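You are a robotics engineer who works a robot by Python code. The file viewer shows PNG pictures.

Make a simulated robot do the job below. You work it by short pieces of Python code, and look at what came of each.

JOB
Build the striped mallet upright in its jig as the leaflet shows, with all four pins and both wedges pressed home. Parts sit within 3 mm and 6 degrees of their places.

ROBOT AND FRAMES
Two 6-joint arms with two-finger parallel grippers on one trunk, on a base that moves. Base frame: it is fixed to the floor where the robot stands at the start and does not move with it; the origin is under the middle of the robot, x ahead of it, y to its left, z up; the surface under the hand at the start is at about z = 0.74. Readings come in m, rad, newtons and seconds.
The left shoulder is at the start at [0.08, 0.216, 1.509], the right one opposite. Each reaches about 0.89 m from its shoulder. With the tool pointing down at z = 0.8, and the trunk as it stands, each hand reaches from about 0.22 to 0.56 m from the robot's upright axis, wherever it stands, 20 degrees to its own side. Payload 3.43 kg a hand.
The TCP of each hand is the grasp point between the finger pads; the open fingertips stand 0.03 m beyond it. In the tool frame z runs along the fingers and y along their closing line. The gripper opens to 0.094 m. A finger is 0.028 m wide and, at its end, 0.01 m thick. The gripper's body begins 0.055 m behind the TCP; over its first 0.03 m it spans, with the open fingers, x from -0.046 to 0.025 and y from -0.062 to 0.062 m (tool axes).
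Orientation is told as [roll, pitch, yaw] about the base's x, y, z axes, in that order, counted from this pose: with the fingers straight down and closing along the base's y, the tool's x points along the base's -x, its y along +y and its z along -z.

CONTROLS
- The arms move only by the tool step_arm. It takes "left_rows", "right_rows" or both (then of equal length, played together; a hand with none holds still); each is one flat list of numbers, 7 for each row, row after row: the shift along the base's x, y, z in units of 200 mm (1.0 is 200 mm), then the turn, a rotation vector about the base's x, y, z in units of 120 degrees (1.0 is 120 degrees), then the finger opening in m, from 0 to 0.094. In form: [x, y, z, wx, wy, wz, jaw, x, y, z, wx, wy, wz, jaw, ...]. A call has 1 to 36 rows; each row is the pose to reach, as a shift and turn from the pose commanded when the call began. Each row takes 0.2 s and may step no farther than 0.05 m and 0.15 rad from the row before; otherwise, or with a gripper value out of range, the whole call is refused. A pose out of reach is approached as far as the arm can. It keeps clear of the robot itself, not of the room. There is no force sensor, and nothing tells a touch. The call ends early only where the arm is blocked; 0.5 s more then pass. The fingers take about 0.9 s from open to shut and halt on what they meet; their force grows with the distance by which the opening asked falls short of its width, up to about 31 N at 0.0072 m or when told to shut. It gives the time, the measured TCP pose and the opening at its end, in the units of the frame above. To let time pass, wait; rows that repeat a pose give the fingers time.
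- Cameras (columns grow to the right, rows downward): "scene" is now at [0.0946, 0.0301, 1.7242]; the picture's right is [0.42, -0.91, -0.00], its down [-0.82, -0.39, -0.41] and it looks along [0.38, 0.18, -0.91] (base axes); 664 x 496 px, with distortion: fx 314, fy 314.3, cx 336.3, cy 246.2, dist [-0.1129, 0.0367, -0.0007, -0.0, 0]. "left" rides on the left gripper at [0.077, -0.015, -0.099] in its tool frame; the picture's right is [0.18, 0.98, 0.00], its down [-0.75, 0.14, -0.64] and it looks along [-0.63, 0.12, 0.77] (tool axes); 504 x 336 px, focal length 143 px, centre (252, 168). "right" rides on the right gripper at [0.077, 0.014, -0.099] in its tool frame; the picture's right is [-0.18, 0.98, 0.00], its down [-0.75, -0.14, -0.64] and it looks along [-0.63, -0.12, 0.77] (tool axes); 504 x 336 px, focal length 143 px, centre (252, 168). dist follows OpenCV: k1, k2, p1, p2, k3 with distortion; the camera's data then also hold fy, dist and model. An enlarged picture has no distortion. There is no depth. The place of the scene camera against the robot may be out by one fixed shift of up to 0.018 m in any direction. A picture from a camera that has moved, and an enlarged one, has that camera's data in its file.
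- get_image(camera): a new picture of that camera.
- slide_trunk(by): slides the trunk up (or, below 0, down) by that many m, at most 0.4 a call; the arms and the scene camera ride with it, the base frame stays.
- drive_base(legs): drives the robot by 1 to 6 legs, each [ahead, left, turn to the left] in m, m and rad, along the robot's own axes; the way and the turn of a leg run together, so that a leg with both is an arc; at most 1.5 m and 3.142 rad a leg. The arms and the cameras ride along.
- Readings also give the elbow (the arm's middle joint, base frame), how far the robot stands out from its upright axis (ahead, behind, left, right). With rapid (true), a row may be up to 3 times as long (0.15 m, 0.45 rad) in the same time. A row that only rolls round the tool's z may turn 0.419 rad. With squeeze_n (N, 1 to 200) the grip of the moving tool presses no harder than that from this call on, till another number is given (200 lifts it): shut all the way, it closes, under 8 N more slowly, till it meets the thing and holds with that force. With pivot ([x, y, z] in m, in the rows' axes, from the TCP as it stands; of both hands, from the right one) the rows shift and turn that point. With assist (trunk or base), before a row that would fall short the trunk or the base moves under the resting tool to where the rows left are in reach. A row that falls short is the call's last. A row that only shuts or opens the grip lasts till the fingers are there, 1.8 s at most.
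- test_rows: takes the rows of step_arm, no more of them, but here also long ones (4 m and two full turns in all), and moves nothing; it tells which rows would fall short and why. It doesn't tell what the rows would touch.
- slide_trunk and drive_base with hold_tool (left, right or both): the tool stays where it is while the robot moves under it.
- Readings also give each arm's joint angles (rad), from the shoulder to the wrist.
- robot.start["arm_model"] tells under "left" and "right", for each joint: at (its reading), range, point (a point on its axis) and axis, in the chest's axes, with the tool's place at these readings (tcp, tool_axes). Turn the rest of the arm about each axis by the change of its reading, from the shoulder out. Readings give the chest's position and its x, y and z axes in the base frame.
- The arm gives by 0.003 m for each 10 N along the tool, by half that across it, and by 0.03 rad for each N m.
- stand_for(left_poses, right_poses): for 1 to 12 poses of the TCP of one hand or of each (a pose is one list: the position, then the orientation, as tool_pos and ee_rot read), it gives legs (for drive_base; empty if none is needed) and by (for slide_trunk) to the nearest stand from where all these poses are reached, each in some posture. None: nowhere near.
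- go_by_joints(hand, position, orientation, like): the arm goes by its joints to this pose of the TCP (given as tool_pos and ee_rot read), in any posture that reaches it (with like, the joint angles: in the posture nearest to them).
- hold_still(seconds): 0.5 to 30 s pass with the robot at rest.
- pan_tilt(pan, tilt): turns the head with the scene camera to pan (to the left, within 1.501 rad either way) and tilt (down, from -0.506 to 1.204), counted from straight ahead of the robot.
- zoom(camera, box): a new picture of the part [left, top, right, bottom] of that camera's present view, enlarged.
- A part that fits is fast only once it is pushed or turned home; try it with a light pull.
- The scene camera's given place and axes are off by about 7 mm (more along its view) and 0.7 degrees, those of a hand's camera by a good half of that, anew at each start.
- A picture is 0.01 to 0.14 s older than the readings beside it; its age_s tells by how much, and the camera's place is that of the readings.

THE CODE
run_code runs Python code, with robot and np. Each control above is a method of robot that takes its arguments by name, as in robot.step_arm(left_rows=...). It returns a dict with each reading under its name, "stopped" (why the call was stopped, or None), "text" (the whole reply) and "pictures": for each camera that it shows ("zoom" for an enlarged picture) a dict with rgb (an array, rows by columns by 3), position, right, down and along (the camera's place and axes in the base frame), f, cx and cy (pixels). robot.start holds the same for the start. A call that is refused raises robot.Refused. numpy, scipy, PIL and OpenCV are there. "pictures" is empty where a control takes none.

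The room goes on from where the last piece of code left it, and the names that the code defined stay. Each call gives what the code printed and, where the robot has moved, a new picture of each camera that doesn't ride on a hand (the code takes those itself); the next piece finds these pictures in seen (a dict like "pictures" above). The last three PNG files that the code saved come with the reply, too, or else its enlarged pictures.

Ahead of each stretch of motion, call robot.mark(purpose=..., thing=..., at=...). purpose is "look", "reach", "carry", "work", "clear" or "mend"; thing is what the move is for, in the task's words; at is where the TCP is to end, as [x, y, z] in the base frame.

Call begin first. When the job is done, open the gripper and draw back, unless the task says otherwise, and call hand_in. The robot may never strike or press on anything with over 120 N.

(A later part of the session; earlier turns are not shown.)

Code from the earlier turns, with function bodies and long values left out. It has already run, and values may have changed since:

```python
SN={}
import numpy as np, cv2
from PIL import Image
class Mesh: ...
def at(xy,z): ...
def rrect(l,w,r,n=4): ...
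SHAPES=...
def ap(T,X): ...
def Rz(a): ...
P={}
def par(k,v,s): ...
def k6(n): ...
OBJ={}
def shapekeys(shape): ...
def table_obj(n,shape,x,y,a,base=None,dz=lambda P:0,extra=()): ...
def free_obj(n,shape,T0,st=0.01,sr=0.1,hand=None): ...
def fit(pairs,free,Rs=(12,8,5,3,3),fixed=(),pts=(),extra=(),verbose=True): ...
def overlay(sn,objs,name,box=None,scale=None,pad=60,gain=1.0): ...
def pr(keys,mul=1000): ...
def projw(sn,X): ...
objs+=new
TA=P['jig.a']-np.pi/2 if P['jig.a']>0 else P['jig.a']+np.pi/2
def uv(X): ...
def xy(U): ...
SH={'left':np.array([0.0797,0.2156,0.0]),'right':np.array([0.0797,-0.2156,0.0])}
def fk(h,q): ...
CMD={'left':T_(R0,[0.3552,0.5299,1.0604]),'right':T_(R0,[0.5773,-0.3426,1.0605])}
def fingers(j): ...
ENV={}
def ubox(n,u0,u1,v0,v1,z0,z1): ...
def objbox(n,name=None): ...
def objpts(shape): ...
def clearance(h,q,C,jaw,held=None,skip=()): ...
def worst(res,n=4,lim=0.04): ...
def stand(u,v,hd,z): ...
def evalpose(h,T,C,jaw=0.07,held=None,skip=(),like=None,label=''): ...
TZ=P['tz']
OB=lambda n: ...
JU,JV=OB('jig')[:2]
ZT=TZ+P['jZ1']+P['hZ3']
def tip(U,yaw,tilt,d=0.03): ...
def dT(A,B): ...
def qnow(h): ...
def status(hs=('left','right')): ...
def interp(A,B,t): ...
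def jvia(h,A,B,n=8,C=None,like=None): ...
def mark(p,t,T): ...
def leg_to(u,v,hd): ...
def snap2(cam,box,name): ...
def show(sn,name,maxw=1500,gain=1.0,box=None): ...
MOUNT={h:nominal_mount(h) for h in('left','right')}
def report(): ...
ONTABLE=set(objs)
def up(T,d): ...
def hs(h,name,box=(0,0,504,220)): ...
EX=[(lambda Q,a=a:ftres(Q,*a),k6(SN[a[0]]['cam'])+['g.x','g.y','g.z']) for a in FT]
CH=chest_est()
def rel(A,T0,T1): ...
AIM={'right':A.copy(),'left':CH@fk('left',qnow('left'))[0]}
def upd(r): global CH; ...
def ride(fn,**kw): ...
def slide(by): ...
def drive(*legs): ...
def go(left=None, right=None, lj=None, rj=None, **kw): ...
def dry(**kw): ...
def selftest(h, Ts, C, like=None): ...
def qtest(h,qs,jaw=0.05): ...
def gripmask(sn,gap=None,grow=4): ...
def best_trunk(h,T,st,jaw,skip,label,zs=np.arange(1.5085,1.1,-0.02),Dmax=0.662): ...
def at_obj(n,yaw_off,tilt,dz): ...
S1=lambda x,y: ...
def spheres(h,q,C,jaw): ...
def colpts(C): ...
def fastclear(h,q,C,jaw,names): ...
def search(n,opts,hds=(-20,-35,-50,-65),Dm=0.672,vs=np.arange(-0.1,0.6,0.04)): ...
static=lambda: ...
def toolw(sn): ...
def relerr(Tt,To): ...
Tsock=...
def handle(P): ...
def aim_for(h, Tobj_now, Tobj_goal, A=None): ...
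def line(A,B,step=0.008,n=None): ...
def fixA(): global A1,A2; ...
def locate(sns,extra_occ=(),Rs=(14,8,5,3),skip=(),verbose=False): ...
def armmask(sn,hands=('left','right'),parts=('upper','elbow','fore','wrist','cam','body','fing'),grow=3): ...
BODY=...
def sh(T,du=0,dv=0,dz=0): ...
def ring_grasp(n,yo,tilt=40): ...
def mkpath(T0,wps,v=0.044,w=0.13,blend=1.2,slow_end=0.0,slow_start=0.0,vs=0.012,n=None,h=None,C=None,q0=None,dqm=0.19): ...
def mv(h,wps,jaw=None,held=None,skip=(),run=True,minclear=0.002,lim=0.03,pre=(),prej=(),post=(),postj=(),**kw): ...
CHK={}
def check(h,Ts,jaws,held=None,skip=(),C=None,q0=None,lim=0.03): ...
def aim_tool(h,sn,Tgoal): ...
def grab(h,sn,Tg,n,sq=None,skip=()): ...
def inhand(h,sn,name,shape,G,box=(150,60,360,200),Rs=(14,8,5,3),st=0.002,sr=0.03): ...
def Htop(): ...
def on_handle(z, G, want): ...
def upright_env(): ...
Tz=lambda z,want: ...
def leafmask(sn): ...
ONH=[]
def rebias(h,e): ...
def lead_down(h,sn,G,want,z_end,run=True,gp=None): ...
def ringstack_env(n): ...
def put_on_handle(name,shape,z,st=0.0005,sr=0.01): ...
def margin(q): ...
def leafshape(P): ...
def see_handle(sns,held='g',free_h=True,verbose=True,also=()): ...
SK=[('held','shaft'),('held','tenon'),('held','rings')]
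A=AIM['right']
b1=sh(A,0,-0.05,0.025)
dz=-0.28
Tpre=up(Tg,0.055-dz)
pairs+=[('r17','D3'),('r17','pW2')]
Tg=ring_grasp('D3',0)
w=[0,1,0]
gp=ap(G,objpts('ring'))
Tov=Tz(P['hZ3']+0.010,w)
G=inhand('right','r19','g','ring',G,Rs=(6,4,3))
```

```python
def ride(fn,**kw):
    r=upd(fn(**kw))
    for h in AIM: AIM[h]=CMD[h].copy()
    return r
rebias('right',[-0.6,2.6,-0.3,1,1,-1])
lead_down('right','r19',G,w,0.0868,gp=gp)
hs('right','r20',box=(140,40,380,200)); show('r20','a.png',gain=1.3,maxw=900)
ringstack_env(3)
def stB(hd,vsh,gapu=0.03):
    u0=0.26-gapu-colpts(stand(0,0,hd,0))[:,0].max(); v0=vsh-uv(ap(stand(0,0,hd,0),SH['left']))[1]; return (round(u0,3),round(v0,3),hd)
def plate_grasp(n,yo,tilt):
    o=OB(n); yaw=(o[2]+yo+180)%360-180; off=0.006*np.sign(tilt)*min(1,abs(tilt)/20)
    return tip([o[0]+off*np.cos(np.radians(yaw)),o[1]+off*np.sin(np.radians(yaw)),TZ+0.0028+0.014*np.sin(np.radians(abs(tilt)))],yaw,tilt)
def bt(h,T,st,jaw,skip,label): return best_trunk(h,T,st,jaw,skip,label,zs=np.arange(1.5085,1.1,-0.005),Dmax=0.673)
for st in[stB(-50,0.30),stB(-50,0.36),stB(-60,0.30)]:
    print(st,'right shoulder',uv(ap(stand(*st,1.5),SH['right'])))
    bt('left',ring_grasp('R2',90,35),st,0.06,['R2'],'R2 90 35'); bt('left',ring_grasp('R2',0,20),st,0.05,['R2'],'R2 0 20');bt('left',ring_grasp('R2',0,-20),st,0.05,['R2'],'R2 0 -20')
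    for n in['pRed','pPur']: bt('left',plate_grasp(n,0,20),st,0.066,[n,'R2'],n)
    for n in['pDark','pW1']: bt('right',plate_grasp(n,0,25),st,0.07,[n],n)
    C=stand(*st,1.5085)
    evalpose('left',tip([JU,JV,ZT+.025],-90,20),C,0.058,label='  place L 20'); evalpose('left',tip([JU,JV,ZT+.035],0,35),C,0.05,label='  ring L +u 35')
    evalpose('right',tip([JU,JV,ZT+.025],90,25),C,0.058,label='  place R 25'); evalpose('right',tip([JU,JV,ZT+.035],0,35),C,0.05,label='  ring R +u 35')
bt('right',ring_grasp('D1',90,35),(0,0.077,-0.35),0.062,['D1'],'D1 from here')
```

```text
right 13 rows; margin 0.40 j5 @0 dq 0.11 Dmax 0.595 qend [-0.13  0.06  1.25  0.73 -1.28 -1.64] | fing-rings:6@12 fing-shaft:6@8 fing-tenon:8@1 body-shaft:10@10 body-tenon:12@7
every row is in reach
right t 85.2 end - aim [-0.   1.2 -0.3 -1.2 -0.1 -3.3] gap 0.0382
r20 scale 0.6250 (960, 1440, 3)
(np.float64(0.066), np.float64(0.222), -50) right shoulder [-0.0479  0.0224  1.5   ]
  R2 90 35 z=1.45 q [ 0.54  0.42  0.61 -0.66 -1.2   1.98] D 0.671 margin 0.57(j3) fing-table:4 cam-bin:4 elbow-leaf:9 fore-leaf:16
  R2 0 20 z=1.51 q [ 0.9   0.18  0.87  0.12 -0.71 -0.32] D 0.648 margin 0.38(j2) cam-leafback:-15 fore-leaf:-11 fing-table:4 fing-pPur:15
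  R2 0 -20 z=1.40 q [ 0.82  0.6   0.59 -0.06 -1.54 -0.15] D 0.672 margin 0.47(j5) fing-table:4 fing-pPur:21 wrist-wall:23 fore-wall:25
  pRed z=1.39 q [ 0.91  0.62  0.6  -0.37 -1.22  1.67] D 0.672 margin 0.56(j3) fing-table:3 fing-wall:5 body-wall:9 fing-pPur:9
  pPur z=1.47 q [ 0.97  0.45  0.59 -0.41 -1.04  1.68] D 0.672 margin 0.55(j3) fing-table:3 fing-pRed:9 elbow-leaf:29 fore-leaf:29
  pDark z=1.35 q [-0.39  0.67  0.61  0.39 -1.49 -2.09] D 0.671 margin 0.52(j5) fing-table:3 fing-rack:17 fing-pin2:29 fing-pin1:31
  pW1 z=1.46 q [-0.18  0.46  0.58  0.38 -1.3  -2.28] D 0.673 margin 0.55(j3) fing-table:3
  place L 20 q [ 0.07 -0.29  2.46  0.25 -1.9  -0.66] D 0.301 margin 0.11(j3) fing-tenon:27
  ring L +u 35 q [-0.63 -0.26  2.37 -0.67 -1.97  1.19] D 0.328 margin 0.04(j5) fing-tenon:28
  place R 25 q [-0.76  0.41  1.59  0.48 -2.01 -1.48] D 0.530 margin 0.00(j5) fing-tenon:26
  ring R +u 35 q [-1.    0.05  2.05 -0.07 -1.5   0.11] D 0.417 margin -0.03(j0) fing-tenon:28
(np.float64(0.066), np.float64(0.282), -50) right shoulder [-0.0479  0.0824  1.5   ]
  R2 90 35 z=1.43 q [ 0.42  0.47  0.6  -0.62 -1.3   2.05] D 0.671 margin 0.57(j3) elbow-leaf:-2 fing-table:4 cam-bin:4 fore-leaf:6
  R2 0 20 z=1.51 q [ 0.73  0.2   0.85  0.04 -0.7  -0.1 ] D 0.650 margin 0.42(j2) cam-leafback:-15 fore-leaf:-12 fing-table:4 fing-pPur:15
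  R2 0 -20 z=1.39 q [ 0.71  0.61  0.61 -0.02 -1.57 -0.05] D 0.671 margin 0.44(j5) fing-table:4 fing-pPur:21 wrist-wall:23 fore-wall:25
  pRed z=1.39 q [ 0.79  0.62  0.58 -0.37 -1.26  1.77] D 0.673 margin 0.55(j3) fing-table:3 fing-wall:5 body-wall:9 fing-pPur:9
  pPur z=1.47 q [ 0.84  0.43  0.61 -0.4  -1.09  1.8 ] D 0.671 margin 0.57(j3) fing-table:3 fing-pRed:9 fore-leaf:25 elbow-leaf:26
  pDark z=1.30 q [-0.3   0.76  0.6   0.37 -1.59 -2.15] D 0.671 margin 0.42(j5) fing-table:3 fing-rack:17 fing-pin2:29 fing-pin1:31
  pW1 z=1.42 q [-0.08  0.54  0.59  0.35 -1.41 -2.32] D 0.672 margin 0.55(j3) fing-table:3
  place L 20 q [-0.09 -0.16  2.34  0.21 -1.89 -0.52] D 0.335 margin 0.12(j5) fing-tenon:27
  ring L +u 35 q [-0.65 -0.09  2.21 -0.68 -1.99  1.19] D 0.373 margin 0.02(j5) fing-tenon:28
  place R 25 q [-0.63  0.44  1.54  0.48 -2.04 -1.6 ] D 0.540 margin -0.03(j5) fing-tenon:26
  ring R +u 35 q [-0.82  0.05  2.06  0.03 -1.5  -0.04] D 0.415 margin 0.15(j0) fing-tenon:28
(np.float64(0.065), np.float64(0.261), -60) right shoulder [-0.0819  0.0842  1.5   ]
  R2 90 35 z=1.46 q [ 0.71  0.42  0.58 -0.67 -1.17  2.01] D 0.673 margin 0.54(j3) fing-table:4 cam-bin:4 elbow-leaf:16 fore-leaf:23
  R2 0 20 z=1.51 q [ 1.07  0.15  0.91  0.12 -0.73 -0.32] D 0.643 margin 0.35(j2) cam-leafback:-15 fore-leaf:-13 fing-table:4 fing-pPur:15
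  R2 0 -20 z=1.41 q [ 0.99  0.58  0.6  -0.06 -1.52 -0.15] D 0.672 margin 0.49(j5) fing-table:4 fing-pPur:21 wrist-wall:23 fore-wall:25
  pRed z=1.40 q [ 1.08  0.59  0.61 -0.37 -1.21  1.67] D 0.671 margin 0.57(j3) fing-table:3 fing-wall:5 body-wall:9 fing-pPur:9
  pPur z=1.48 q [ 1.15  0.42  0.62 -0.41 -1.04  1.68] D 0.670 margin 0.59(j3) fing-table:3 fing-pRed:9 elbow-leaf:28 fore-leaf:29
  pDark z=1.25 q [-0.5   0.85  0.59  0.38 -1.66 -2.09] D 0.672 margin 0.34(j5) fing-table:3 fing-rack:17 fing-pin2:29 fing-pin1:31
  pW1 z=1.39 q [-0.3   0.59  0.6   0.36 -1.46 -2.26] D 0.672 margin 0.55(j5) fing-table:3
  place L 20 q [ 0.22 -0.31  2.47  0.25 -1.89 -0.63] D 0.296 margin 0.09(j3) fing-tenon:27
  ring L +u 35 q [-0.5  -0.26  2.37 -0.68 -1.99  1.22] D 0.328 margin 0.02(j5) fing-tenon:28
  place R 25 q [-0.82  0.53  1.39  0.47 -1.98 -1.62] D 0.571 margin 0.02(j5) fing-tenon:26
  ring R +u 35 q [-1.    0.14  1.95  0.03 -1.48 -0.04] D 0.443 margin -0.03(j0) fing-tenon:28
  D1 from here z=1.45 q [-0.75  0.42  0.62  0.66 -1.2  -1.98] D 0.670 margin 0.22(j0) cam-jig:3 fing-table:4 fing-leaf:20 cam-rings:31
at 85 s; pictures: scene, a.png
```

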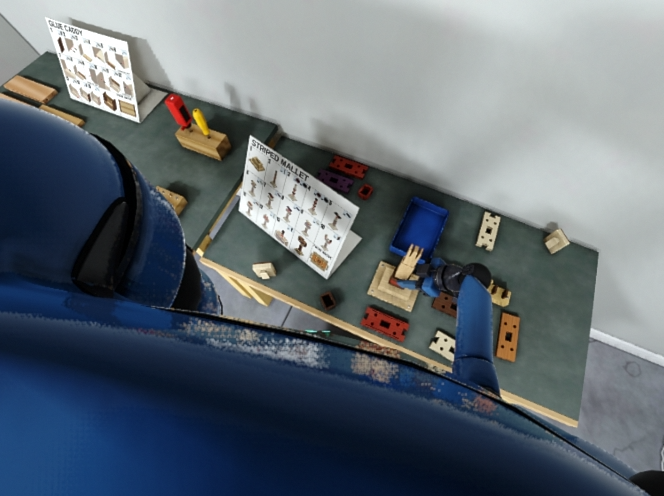

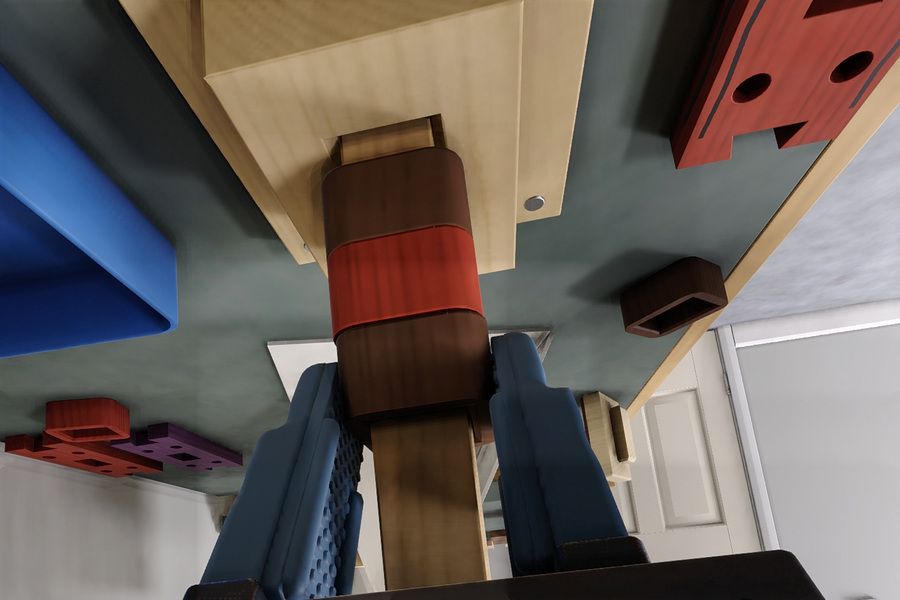

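```python
def binshape(P):
    m=Mesh(); R=rrect(P['bL'],P['bW'],P['bR']); m.loft([at(R,0),at(R,P['bH'])],long=np.zeros(len(R))); m.cap(at(R,P['bH'])); return m.done()
SHAPES['bin']=(binshape,'b'); par('bL',0.22,0.01);par('bW',0.14,0.01);par('bR',0.015,0.004);par('bH',0.04,0.01)
X=xy([0.65,0.054]); table_obj('bin','bin',X[0],X[1],TA-0.03)
sb=['s0','s1','r1']; msk={s:SN[s].get('mask') for s in sb}
fit([(s,'bin') for s in sb],lambda k:k.startswith('bin.') or k in shapekeys('bin'),Rs=(25,15,10,6,4)); pr(shapekeys('bin')); print(OB('bin'))
overlay('r1',['bin'],'a.png',scale=0.8); objbox('bin')
ENV.pop('jig'); ONTABLE_NOBOX={'jig'}
ubox('jigbase',JU-.06,JU+.06,JV-.075,JV+.075,TZ,TZ+0.012); ubox('jigblock',JU-.035,JU+.035,JV-.05,JV+.05,TZ,TZ+0.047)
def refresh_env():
    global TZ,JU,JV,ZT
    TZ=P['tz']; JU,JV=OB('jig')[:2]; ZT=Htop()[2,3]
    for o in objs:
        if o in ONTABLE and o!='jig': objbox(o)
        else: ENV.pop(o,None)
refresh_env()
for st in[(0.035,0.0,0),(0.035,-0.02,0),(0.05,-0.02,0)]:
    print(st); C=stand(*st,1.5085)
    for t in(35,37): best_trunk('left',ring_grasp('R2',90,t),st,0.06,['R2'],'R2 %d'%t,zs=np.arange(1.5085,1.1,-0.01),Dmax=0.665)
    best_trunk('left',ring_grasp('D1',90,36),st,0.06,['D1'],'D1')
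    for z in(ZT+0.035,0.87): evalpose('left',tip([JU,JV,z],0,36),C,0.051,label='  ring L')
    for n in['pDark','pW1']: best_trunk('right',plate_grasp(n,0,25),st,0.07,[n],n)
    evalpose('right',tip([JU,JV,ZT+.025],90,25),C,0.058,label='  place R 25')
```

```text
s0/bin:233,0.70 s1/bin:195,0.68 r1/bin:288,1.04
bL=217.37(0.22) bW=139.01(0.19) bR=10.99(0.58) bH=39.98(0.17)
[ 0.6498  0.0564 -3.0072]
r1 box [2177, 0, 3024, 805] scale 0.800
(0.035, 0.0, 0)
  R2 35 z=1.26 q [-0.1   0.74  0.72 -0.61 -1.41  1.54] D 0.663 margin 0.60(j5) fing-table:4 cam-bin:19 elbow-leaf:20 fore-leaf:27
  R2 37 z=1.26 q [-0.11  0.74  0.7  -0.65 -1.4   1.56] D 0.664 margin 0.60(j5) fing-table:4 cam-bin:14 elbow-leaf:24 fore-leaf:31
  D1 z=1.51 q [-0.21  0.03  0.96 -0.29 -1.56  2.73] D 0.637 margin 0.27(j6) fing-table:4 fing-leaf:21 cam-jigblock:31 wrist-shaft:34
  ring L q [-0.7  -0.26  2.36 -0.39 -1.59  0.59] D 0.329 margin 0.20(j3) fing-tenon:29
  ring L q [-0.7  -0.3   1.7  -0.48 -0.95  0.89] D 0.506 margin 0.27(j0) fing-rings:3 body-shaft:5 body-tenon:6 fing-shaft:7
  pDark z=1.51 q [ 0.05  0.08  0.98  0.49 -1.11 -1.82] D 0.635 margin 0.83(j2) fing-table:3 fing-rack:17 fing-pin2:29 fing-pin1:31
  pW1 z=1.51 q [ 0.27 -0.3   1.35  0.48 -1.15 -1.91] D 0.578 margin 0.22(j2) fing-table:3
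  place R 25 q [-0.52  0.11  2.02  0.4  -1.88 -0.88] D 0.426 margin 0.13(j5) fing-tenon:27
(0.035, -0.02, 0)
  R2 35 z=1.26 q [-0.07  0.73  0.74 -0.61 -1.4   1.51] D 0.661 margin 0.61(j5) fing-table:4 cam-bin:19 elbow-leaf:27 fing-pRed:33
  R2 37 z=1.26 q [-0.08  0.73  0.72 -0.65 -1.39  1.53] D 0.662 margin 0.62(j5) fing-table:4 cam-bin:14 elbow-leaf:31 fing-pRed:34
  D1 z=1.51 q [-0.14  0.02  0.97 -0.32 -1.54  2.68] D 0.636 margin 0.33(j6) fing-table:4 fing-leaf:21 cam-jigblock:31 wrist-shaft:34
  ring L q [-0.63 -0.3   2.39 -0.35 -1.56  0.53] D 0.320 margin 0.17(j3) fing-tenon:29
  ring L q [-0.63 -0.33  1.72 -0.45 -0.91  0.82] D 0.500 margin 0.34(j0) fing-rings:3 body-shaft:5 body-tenon:6 fing-shaft:7
  pDark z=1.51 q [-0.02  0.08  0.98  0.5  -1.09 -1.77] D 0.635 margin 0.88(j2) fing-table:3 fing-rack:17 fing-pin2:29 fing-pin1:31
  pW1 z=1.51 q [ 0.16 -0.31  1.35  0.49 -1.11 -1.82] D 0.577 margin 0.32(j2) fing-table:3
  place R 25 q [-0.57  0.14  1.99  0.38 -1.86 -0.85] D 0.435 margin 0.15(j5) fing-tenon:27
(0.05, -0.02, 0)
  R2 35 z=1.29 q [-0.07  0.69  0.71 -0.62 -1.35  1.54] D 0.663 margin 0.66(j5) fing-table:4 cam-bin:19 elbow-leaf:26 fore-leaf:33
  R2 37 z=1.29 q [-0.08  0.69  0.69 -0.66 -1.34  1.57] D 0.665 margin 0.66(j3) fing-table:4 cam-bin:14 elbow-leaf:30 fing-pRed:34
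  D1 z=1.51 q [-0.15 -0.03  1.02 -0.32 -1.55  2.68] D 0.629 margin 0.32(j6) fing-table:4 fing-leaf:21 cam-jigblock:31 wrist-shaft:34
  ring L q [-0.67 -0.34  2.42 -0.37 -1.57  0.57] D 0.312 margin 0.14(j3) fing-tenon:29
  ring L q [-0.67 -0.37  1.74 -0.48 -0.92  0.87] D 0.495 margin 0.30(j0) fing-rings:3 body-shaft:5 body-tenon:6 fing-shaft:7
  pDark z=1.51 q [-0.02  0.03  1.03  0.49 -1.1  -1.76] D 0.628 margin 0.83(j2) fing-table:3 fing-rack:17 fing-pin2:29 fing-pin1:31
  pW1 z=1.51 q [ 0.17 -0.34  1.38  0.49 -1.1  -1.84] D 0.572 margin 0.27(j2) fing-table:3
  place R 25 q [-0.59  0.11  2.03  0.38 -1.86 -0.82] D 0.424 margin 0.15(j5) fing-tenon:27
at 85 s; pictures: a.png
```

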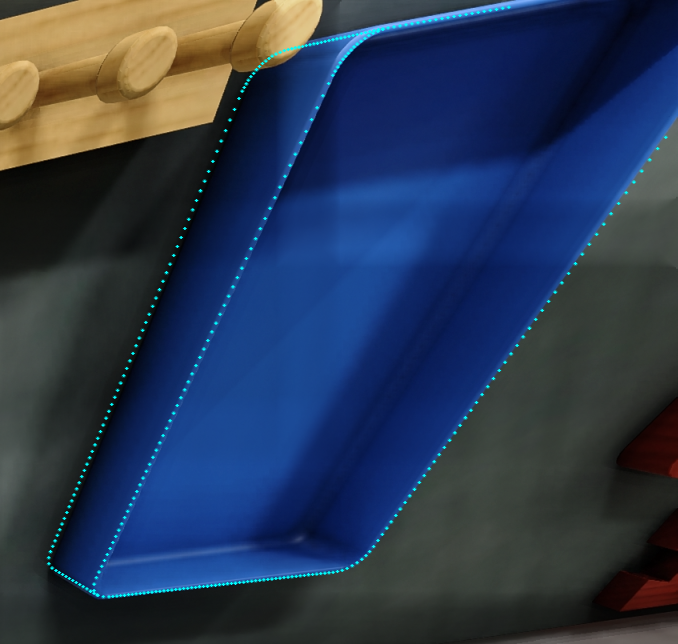

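```python
Tt=toolw('r11'); im=cv2.resize(SN['s11']['rgb'][600:800,200:400],None,fx=4,fy=4,interpolation=cv2.INTER_CUBIC)
Tm=Tt@MOUNT['right']; cb=np.array([[x,y,z] for x in(-.015,.015) for y in(-.015,.015) for z in(-.025,0)])
for X in ap(Tm,cb):
    u=(projw('s11',X)-[200,600])*4; cv2.circle(im,(int(u[0]),int(u[1])),4,(255,0,0),-1)
Image.fromarray(im).save('a.png')
put_on_handle('ring3','ring',0.086,st=[.0005,.0005,.002])
A=AIM['right']; b1=sh(A,0,-0.05,0.025)
mark('clear','second dark ring',b1)
mv('right',[b1],pre=[A],prej=[0.054])
Tg=ring_grasp('R2',90,37); mark('reach','second red ring',Tg)
leg=leg_to(0.045,-0.03,0); Cn=stand(0.045,-0.03,0,CH[2,3])
for t in np.linspace(0,1,6):
    C=interp(CH,Cn,t); print(worst(clearance('right',qnow('right'),C,0.054),lim=0.06),'|',worst(clearance('left',qnow('left'),C,0.094),lim=0.06))
```

```text
right 5 rows; margin 0.57 j5 @4 dq 0.05 Dmax 0.595 qend [ 0.01  0.02  1.37  0.71 -1.44 -1.69] | fing-rings:7@0 body-shaft:10@0 fing-shaft:14@0 body-tenon:20@0
every row is in reach
right t 87.1 end - aim [ 0.4  0.8 -0.4 -1.4 -0.2  4.7] gap 0.0543
fing-shaft:29 fing-rings:34 body-shaft:59 | 
fing-shaft:47 fing-rings:48 | 
fing-pin0:57 | 
fing-pin0:45 fing-pin1:60 | 
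fing-pin0:38 fing-pin1:45 | 
fing-pin1:36 fing-pin0:44 fing-pin2:52 |
at 87 s; pictures: scene, a.png
```

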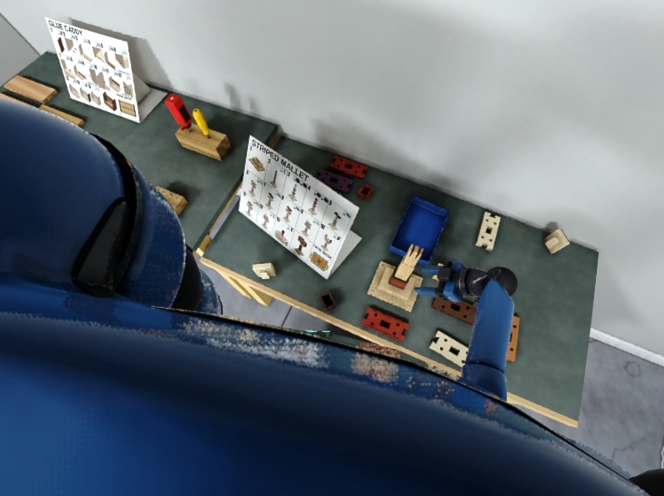

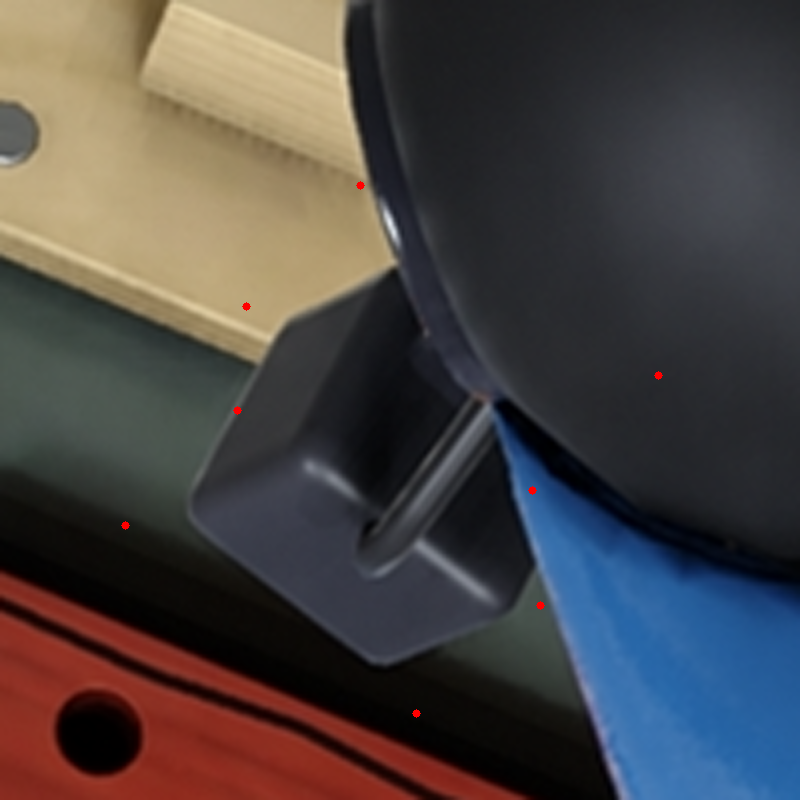

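```python
def spheres(h,q,C,jaw):
    T,E,W=fk(h,q); T=C@T; E=ap(C,E); W=ap(C,W); S=ap(C,SH[h])
    s=1 if h=='left' else -1; fa=C[:3,:3]@Rz(s*q[0])@np.array([np.sin(q[1]+q[3]),0,-np.cos(q[1]+q[3])])
    t=np.linspace(0,1,14)[:,None]; F=W-fa*0.22
    out={'upper':(S+(E-S)*t*0.9,0.06),'elbow':(F+(E-F)*t,0.046),'fore':(W-fa*0.22*np.linspace(0,1,23)[:,None],0.038),'wrist':(W+T[:3,2]*0.09*t,0.040),
      'body':(ap(T,BODY),0.0),'cam':(ap(T,[[.085,-.016*s,-.108],[.05,-.012*s,-.125]]),0.020),'fing':(ap(T,fingers(jaw)),0.0)}
    return out,T
drive(leg); status()
def ring_grasp(n,yo,tilt=40):
    o=OB(n); yaw=(o[2]+yo+180)%360-180; off=0.004 if yo%180==0 else 0.003
    return tip([o[0]-off*np.cos(np.radians(yaw)),o[1]-off*np.sin(np.radians(yaw)),TZ+0.0035+0.014*np.sin(np.radians(abs(tilt)))],yaw,tilt)
Tg=ring_grasp('R2',90,37); dz=-0.23; evalpose('left',Tg,up(CH,dz),0.062,skip=['R2'])
Tpre=up(Tg,0.055-dz); evalpose('left',up(Tpre,dz),up(CH,dz),0.062)
Tw=up(plate_grasp('pDark',0,25),0.31); evalpose('right',up(Tw,dz),up(CH,dz),0.07)
wl=jvia('left',AIM['left'],Tpre,n=8)
for T in wl: print(uv(T[:3,3]))
wl=[up(T,0.075*np.sin(np.pi*(i+1)/8)) for i,T in enumerate(wl)]
L_=mkpath(AIM['left'],wl,h='left'); check('left',L_,[0.07]*99,lim=0.08)
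R_=mkpath(AIM['right'],[Tw],h='right',n=12); check('right',R_,[0.07]*99,lim=0.06); dry(left=L_,right=R_+[R_[-1]]*(len(L_)-len(R_)))
```

```text
t 88.9 base uv [ 0.0472 -0.0278] hd -0.00 chest [0.0556, -0.0163, 1.5077]
left uvz [0.1561 0.6058 1.0459] gap 0.094 q [ 1.501  0.218  1.745  0.002 -1.958 -0.852] read-fk [ 0.5  0.7  0.4  0.5  0.9 -0.5]
right uvz [ 0.4784 -0.1167  0.8976] gap 0.0543 q [ 0.003  0.021  1.377  0.705 -1.438 -1.688] read-fk [ 0.4 -0.6  0.   1.   1.  -0.8]
 q [-0.06  0.69  0.74 -0.65 -1.36  1.53] D 0.660 margin 0.64(j5) fing-table:4 cam-bin:13 elbow-shaft:35 fing-pRed:37
 q [-0.06  0.65  0.99 -0.64 -1.53  1.41] D 0.634 margin 0.48(j5) elbow-shaft:36 fing-R2:37 elbow-tenon:37 elbow-leaf:37
 q [-0.06 -0.05  2.15  0.48 -2.01 -1.26] D 0.390 margin -0.00(j5) fing-pin2:30 fing-pin1:36
[0.229  0.6193 1.0404]
[0.3076 0.6186 1.0369]
[0.3891 0.6022 1.0356]
[0.4703 0.5688 1.0365]
[0.5477 0.5182 1.0395]
[0.6176 0.4505 1.0446]
[0.6761 0.3667 1.0518]
[0.7195 0.2689 1.0608]
left 19 rows; margin 0.01 j5 @4 dq 0.15 Dmax 0.634 qend [-0.06  0.65  0.99 -0.64 -1.53  1.41] | fing-leaf:58@10
right 12 rows; margin -0.00 j5 @11 dq 0.10 Dmax 0.568 qend [-0.06 -0.05  2.15  0.48 -2.01 -1.26] | fing-pin1:35@0 fing-pin0:44@0 fing-pin2:50@0
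every row is in reach
at 89 s; pictures: scene
```

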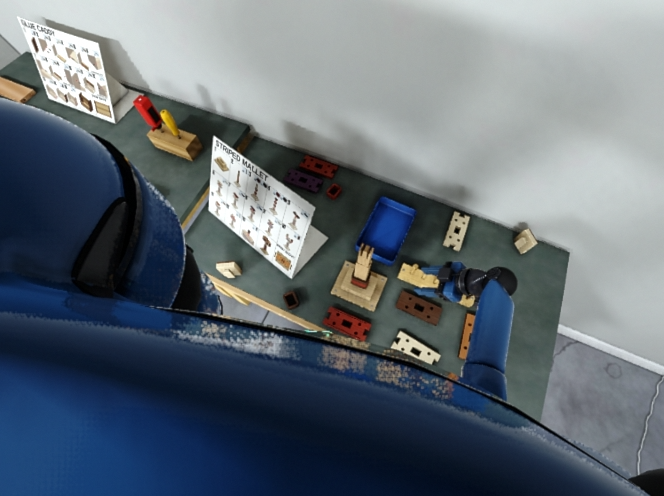

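```python
Tw=sh(up(plate_grasp('pDark',0,32),0.29),-0.01); evalpose('right',up(Tw,dz),up(CH,dz),0.07)
wl=jvia('left',AIM['left'],Tpre,n=8); wl=[up(T,0.07*np.sin(np.pi*((i+1)/8)**1.25)**1.5) for i,T in enumerate(wl[:-1])]+[Tpre]
L_=mkpath(AIM['left'],wl,h='left'); assert check('left',L_,[0.07]*99,lim=0.08) and CHK['min']>0.03
R_=mkpath(AIM['right'],[Tw],h='right',n=12); assert check('right',R_,[0.07]*99,lim=0.06); assert dry(left=L_,right=R_+[R_[-1]]*(len(L_)-len(R_)))
mark('reach','second red ring',Tg)
go(left=L_,right=R_,lj=0.062,rj=0.07)
hs('left','l21',box=(0,0,504,200)); snap2('scene',[230,130,430,330],'s21')
pa=locate(['l21','s21'],['H','leaf']+ONH,verbose=True); show('l21','a.png'); show('s21','b.png',maxw=1100)
```

```text
q [ 0.03 -0.11  2.11  0.6  -1.92 -1.33] D 0.402 margin 0.08(j5) fing-pin2:39 fing-pin1:40
left 19 rows; margin 0.05 j5 @0 dq 0.16 Dmax 0.634 qend [-0.06  0.65  0.99 -0.64 -1.53  1.41] | fing-leaf:56@10
right 12 rows; margin 0.08 j5 @11 dq 0.10 Dmax 0.569 qend [ 0.03 -0.11  2.11  0.6  -1.92 -1.33] | fing-pin1:35@0 fing-pin0:44@0 fing-pin2:50@0
every row is in reach
left t 93.0 end - aim [-0.7  0.7 -0.3 -3.3 -0.7 -3. ] gap 0.0618
right t 93.0 end - aim [-1.8  2.   1.4  2.2  0.   3.1] gap 0.0698
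l21/pRed:386,0.19 l21/pPur:326,0.16 s21/pDark:199,0.17 s21/pCr:183,0.09 s21/pRed:157,0.15 s21/pPur:167,0.20 s21/jig:297,0.17 s21/rack:91,0.20 s21/D1:137,0.30 s21/R2:44,1.03 s21/pin0:84,0.19 s21/pin1:65,0.56 s21/F2:28,0.64
l21 jit [ 0.1838 -0.4586  0.0411  0.7432  0.2715  0.4262] n 712
s21 jit [ 1.0935 -2.2545  1.011   0.172  -0.0062 -0.0604] n 1452
l21 scale 0.4960 (1200, 3024, 3)
s21 scale 0.9228 (1183, 1192, 3)
at 93 s; pictures: scene, a.png, b.png
```

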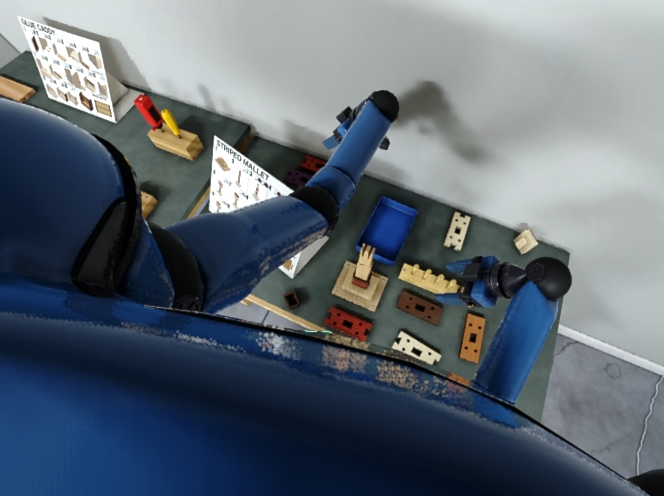

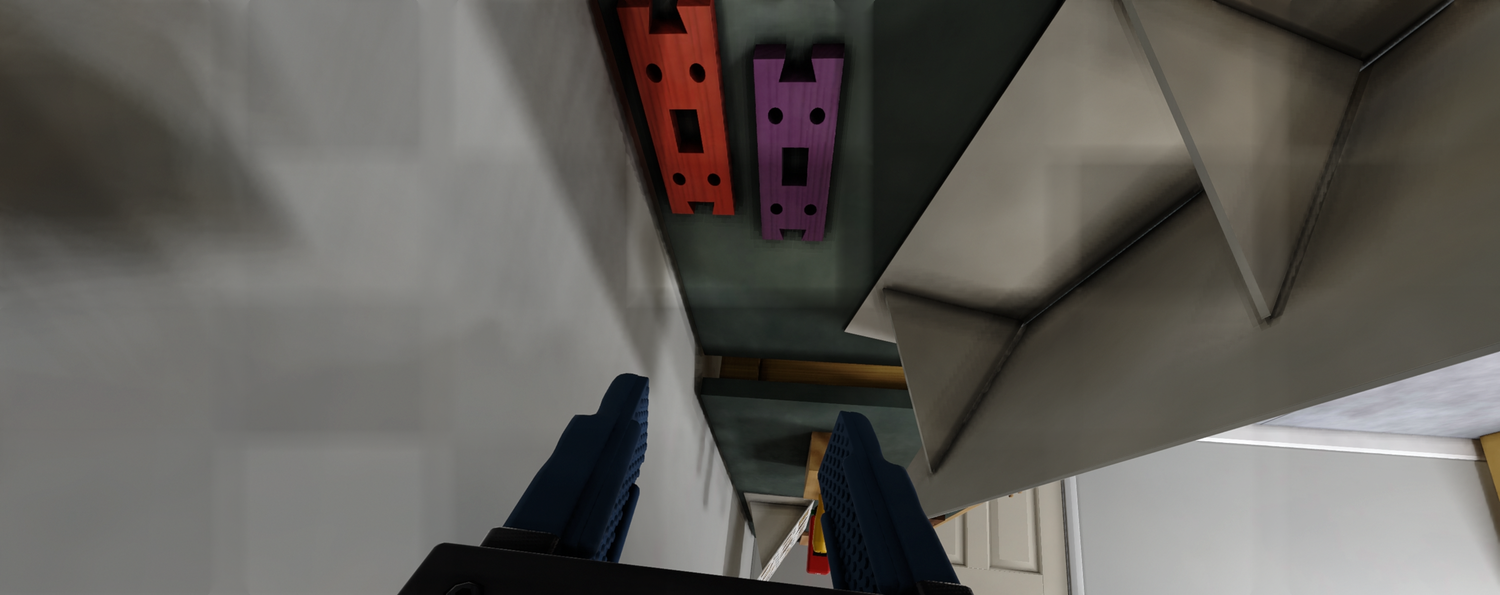

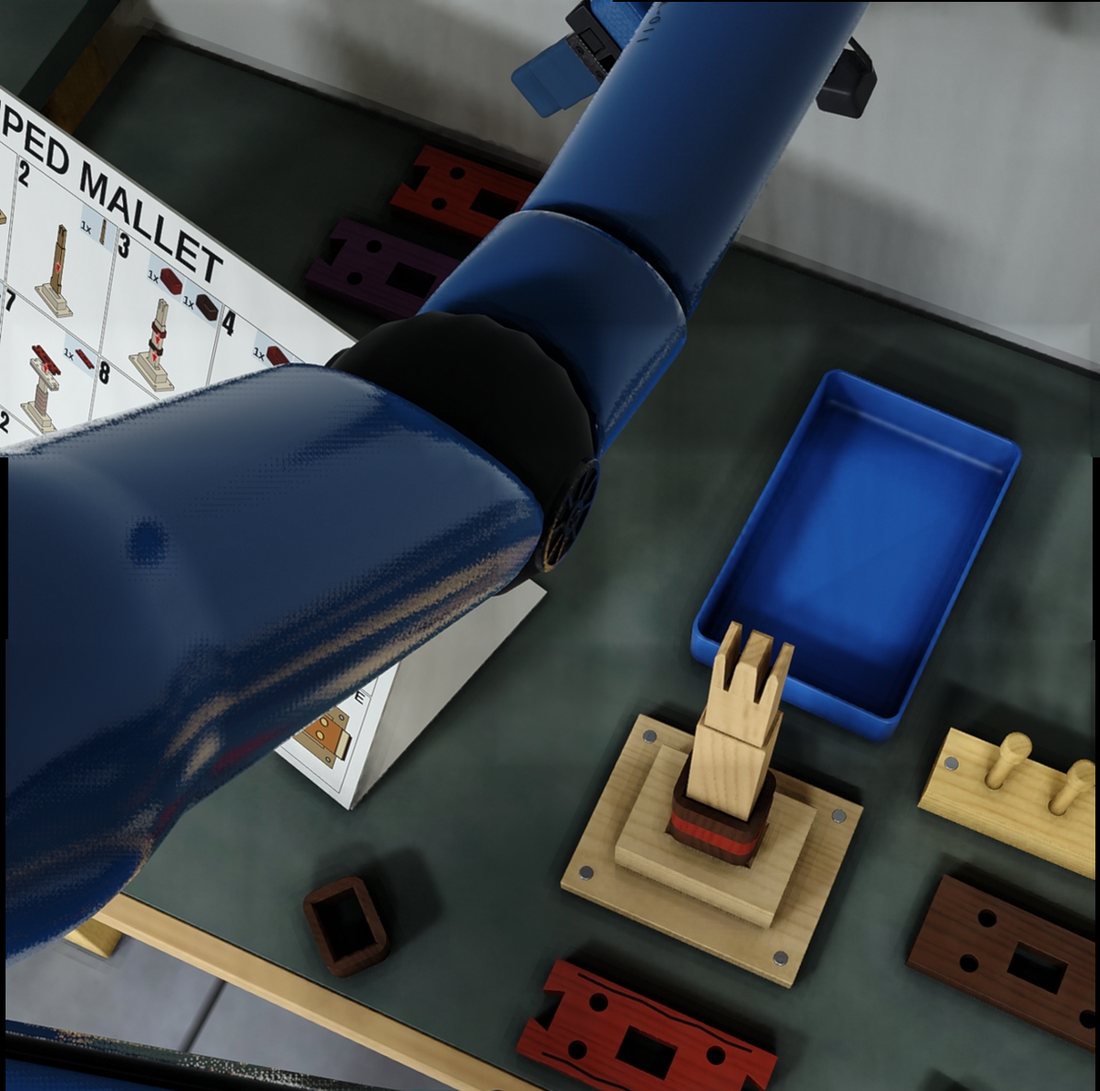

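```python
rebias('right',[-1.2,1.3,0.7,1,0,1.5])
for d in np.linspace(0,dz,5): print(worst(clearance('left',qnow('left'),up(CH,d),0.062),lim=0.07),'|',worst(clearance('right',qnow('right'),up(CH,d),0.07),lim=0.06))
slide(dz); hs('left','l22',box=(0,0,504,200)); show('l22','a.png')
pl_=locate(['l22'],['H','leaf']+ONH,verbose=True)+[('l21','pRed'),('l21','pPur')]
fit(pl_,lambda k:k.split('.')[0] in('left','l21','l22','l0','l1','l2','R2','pRed','pPur','F2'),Rs=(4,3),fixed=[a for a in pairs if a[0][0]=='l' or a[1] in('R2','pRed','pPur','F2')],extra=EX); pairs+=pl_; report(); pr(k6('l22'))
Tg=ring_grasp('R2',90,37); print(dT(toolw('l22'),AIM['left']),dT(Tg,AIM['left']))
```

```text
| 
 | 
elbow-tenon:51 fore-tenon:59 | 
elbow-tenon:38 elbow-leaf:44 fore-leaf:48 fore-tenon:49 | fing-pin2:57 fing-pin1:58
fing-R2:37 elbow-shaft:37 elbow-leaf:37 elbow-tenon:38 | fing-pin2:40 fing-pin1:40 fing-rack:48 fing-pin3:48
l22 scale 0.4960 (1200, 3024, 3)
l22/pRed:245,0.24 l22/pPur:281,0.21 l22/R2:381,0.37
l22 jit [ 1.1449 -1.0757  0.3855  1.6822  0.3153  1.1162] n 907
l22/pRed:247,0.21 l22/pPur:281,0.20 l22/R2:381,0.37 l21/pRed:383,0.15 l21/pPur:326,0.16
scene.tx=-9.15(0.00) scene.ty=-4.67(0.00) scene.tz=-11.04(0.00) scene.rx=-17.35(0.00) scene.ry=-1.81(0.00) scene.rz=13.41(0.00)
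left.tx=3.35(0.13) left.ty=1.53(0.12) left.tz=1.35(0.19) left.rx=-1.57(0.60) left.ry=2.25(0.61) left.rz=0.15(0.59)
right.tx=-0.40(0.00) right.ty=0.14(0.00) right.tz=2.38(0.00) right.rx=-4.43(0.00) right.ry=-1.99(0.00) right.rz=-12.31(0.00)
tz=739.88(0.00)
l22.tx=1.07(0.19) l22.ty=-1.07(0.18) l22.tz=0.23(0.24) l22.rx=1.21(0.70) l22.ry=0.55(0.73) l22.rz=0.84(0.75)
[-1.1 -0.3 -1.  -1.7  0.5  0.1] [  0.6  -1.9 -56.3   4.6   3.6   4. ]
at 96 s; pictures: scene, a.png
```

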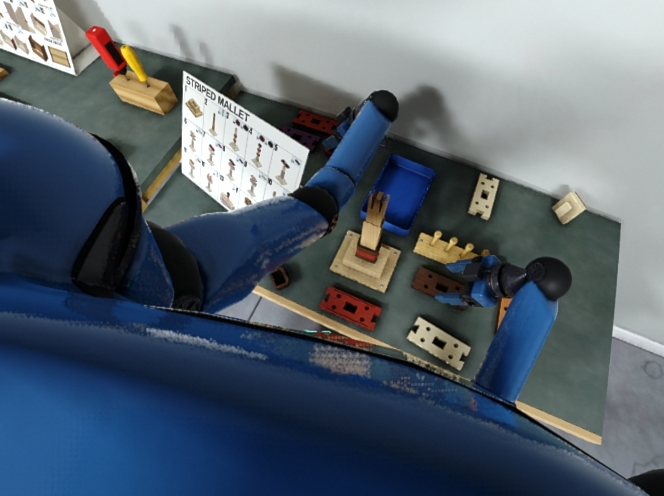

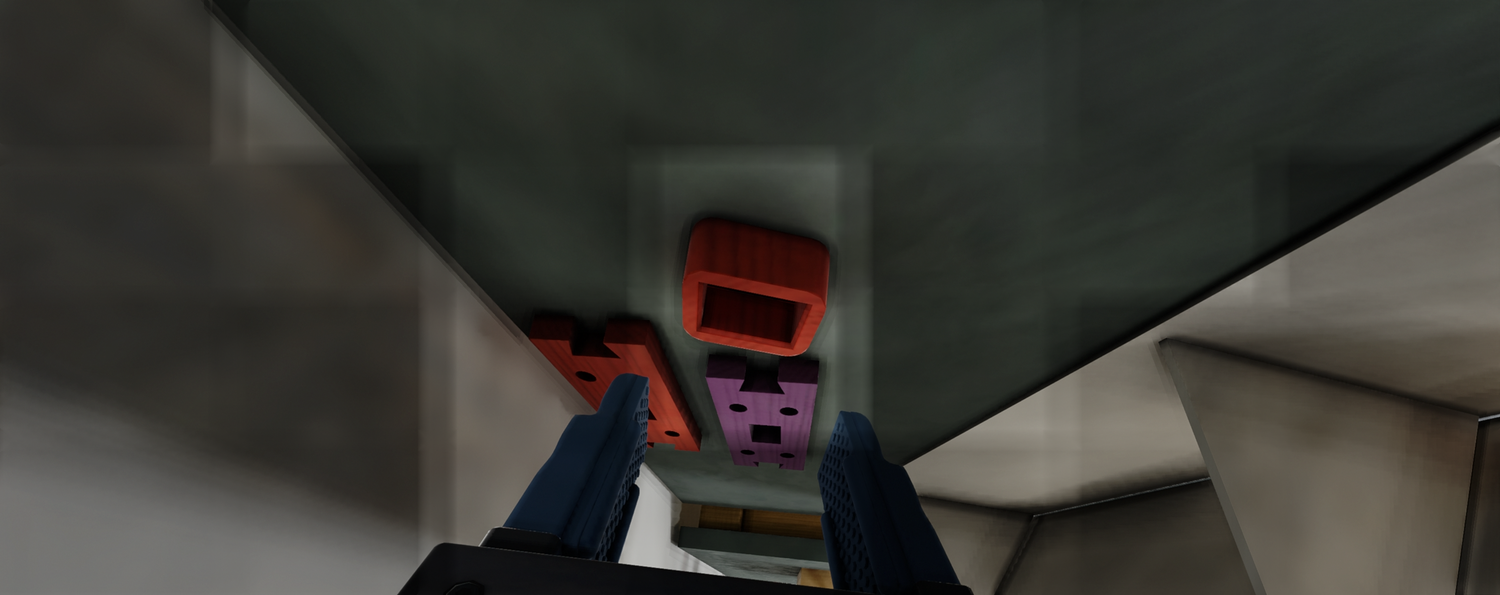

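```python
G=grab('left','l22',Tg,'R2',20)
w=[1,0,0]; mark('carry','second red ring',Tz(0.108,w))
slide(0.23)
G=inhand('left','l23','g','ring',G); gp=ap(G,objpts('ring'))
Tov=Tz(P['hZ3']+0.010,w)
wp=[sh(interp(AIM['left'],Tov,0.45),0.02,-0.02,0.06),sh(Tov,0.035,0.02,0.035),up(Tov,0.02),Tz(P['hZ2']+0.010,w)]
mv('left',wp,held=gp,skip=SK,slow_end=0.10,vs=0.02,blend=0.8,run=False,lim=0.05);
```

```text
left 5 rows; margin 0.51 j5 @0 dq 0.10 Dmax 0.662 qend [-0.07  0.69  0.72 -0.65 -1.36  1.54] | fing-table:4@3 cam-bin:14@4
every row is in reach
left t 98.5 end - aim [-1.2 -0.1  0.4  1.9  4.6 -1.6] gap 0.0503
l23/g:248,0.18
in hand (array([-0.  ,  0.07,  0.11]), array([-0.55,  0.34,  0.2 ]))
left 19 rows; margin 0.12 j3 @12 dq 0.19 Dmax 0.656 qend [-0.64 -0.44  2.16 -0.4  -1.19  0.69] | fing-tenon:10@17 fing-shaft:14@18 body-tenon:31@18
every row is in reach
at 102 s; pictures: scene, 854_zoom.png, 855_zoom.png, 856_zoom.png
```

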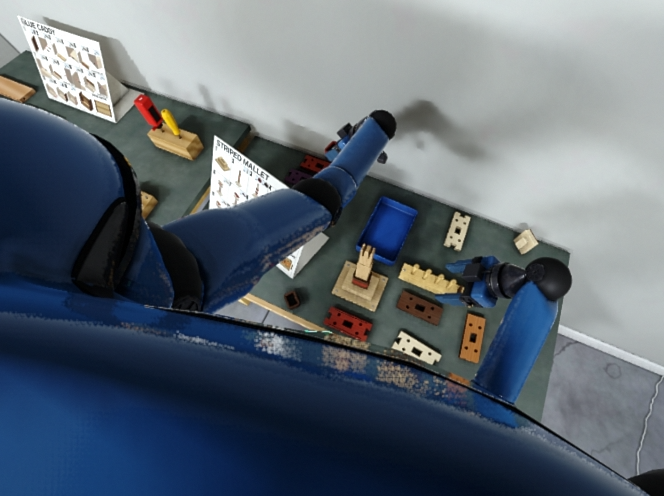

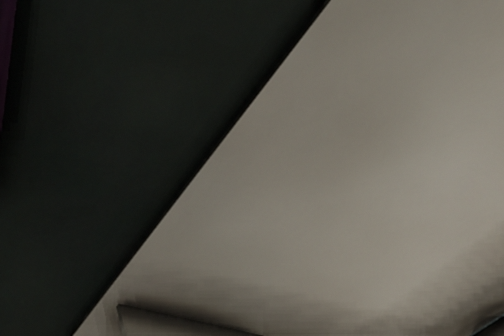

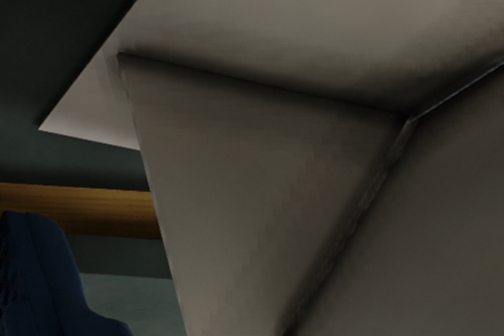

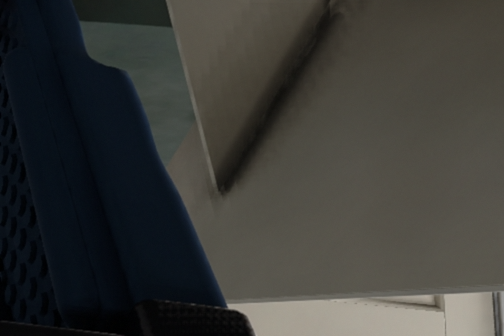

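```python
mv('left',wp,held=gp,skip=SK,slow_end=0.10,vs=0.02,blend=0.8)
hs('left','l24',box=(60,0,440,200)); snap2('scene',[310,200,440,330],'s24')
see_handle(['l24','s24']); G=inhand('left','l24','g','ring',G,Rs=(6,4,3))
print(relerr(on_handle(P['hZ2'],G,w),toolw('l24')@G), dT(toolw('l24'),AIM['left']))
overlay('l24',['g','H']+ONH,'a.png',gain=1.5);
```

```text
left 19 rows; margin 0.12 j3 @12 dq 0.19 Dmax 0.656 qend [-0.64 -0.44  2.16 -0.4  -1.19  0.69] | fing-tenon:10@17 fing-shaft:14@18
every row is in reach
left t 106.1 end - aim [ 0.6  0.9  1.3 -2.5 -5.6  1. ] gap 0.0503
l24 jit [ 0.055  -0.9327 -0.5481  2.0708  0.514   0.9566] n 1908
s24 jit [ 0.9256 -2.0721  1.0654  0.3841 -0.03   -0.1093] n 762
l24/H:289,0.29 l24/ring1:45,0.25 l24/ring2:86,0.15 l24/ring3:229,0.33 s24/H:39,0.38
handle (array([0.28, 0.13, 0.62]), array([0.14, 0.05, 0.03])) top uv [0.4329 0.0658 1.0526]
l24/g:155,0.20
in hand (array([ 0.08,  0.04, -0.09]), array([-0.11, -0.12, -0.04]))
(array([-0.61, -0.28, 10.82]), array([ 0.11, -0.34,  0.03])) [-0.3  1.   0.7 -2.8 -3.5  1.6]
l24 box [924, 0, 1423, 1200] scale 0.917
at 106 s; pictures: scene, a.png
```

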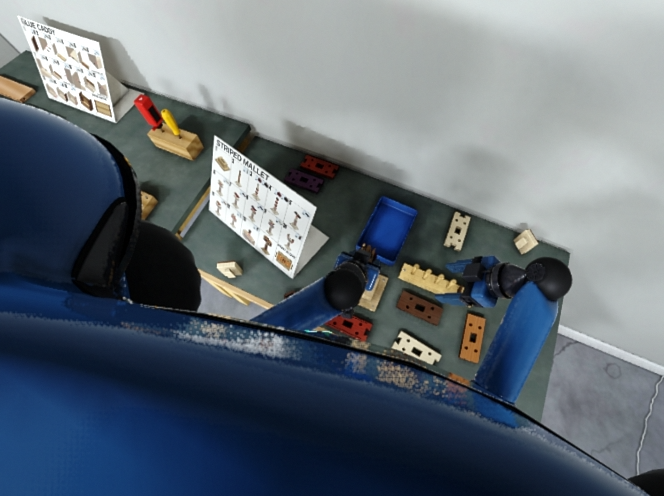

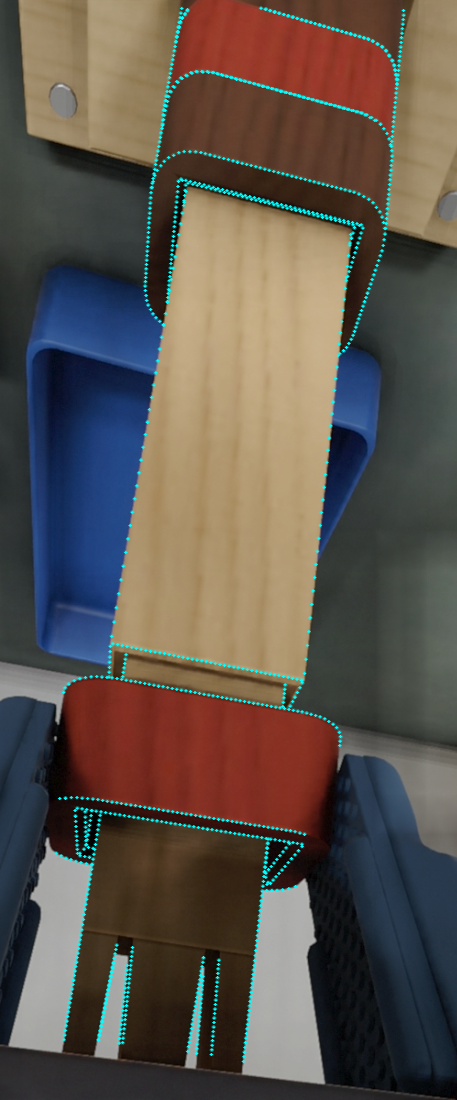

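```python
print([relerr(OBJ['H']['T'](P),OBJ[o]['T'](P))[0] for o in ONH])
lead_down('left','l24',G,w,0.1088,gp=gp)
hs('left','l25',box=(140,20,380,200)); show('l25','a.png',gain=1.3,maxw=800)
put_on_handle('ring4','ring',0.108,st=[.0005,.0005,.002])
see_handle(['l25'],held=None,verbose=False); print([relerr(OBJ['H']['T'](P),OBJ[o]['T'](P))[0] for o in ONH])
A=AIM['left']; b1=sh(A,-0.04,0.0,0.015); ringstack_env(4)
Tg=ring_grasp('D1',90,37); Tpre=up(Tg,0.05)
mv('left',[b1],pre=[A],prej=[0.066],run=False)
wp=[sh(A,-0.055,0.06,0.01),tip([0.35,0.20,0.845],70,32),Tpre]
Ts=mkpath(b1,wp,h='left',blend=1.5); check('left',Ts,[0.064]*99,lim=0.05); dry(left=[b1]+Ts)
```

```text
[array([-0.28,  0.3 , 42.63]), array([-0.23,  0.02, 64.09]), array([ 0.15,  0.31, 86.26])]
left 12 rows; margin 0.32 j0 @11 dq 0.09 Dmax 0.493 qend [-0.65 -0.39  1.76 -0.49 -0.88  0.87] | fing-rings:4@11 fing-shaft:6@11 fing-tenon:10@5 body-shaft:10@11 body-tenon:11@6
every row is in reach
left t 108.9 end - aim [-0.1  0.   0.8 -6.1 -8.6  2.8] gap 0.0503
l25 scale 0.5556 (1080, 1440, 3)
l25 jit [ 0.088  -0.8106 -0.9046  1.7487 -0.011   0.5728] n 1309
handle (array([-0.03,  0.05,  0.56]), array([ 0.18,  0.02, -0.01])) top uv [0.4332 0.0653 1.0525]
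[array([-0.17,  0.47, 42.27]), array([-0.05,  0.09, 64.91]), array([ 0.24,  0.36, 86.08]), array([  0.11,  -0.65, 107.98])]
left 4 rows; margin 0.18 j0 @3 dq 0.07 Dmax 0.493 qend [-0.79 -0.48  1.86 -0.55 -0.96  1.01] | fing-rings:7@0 body-shaft:10@0 body-tenon:11@0 fing-shaft:14@0
every row is in reach
left 22 rows; margin 0.22 j2 @2 dq 0.15 Dmax 0.590 qend [-0.13 -0.1   1.28 -0.34 -1.73  2.6 ] | cam-rings:3@17 cam-shaft:13@17 wrist-tenon:14@17 fore-tenon:16@17 fing-rings:21@0 wrist-shaft:21@18 fore-shaft:23@18
every row is in reach
at 109 s; pictures: scene, a.png
```

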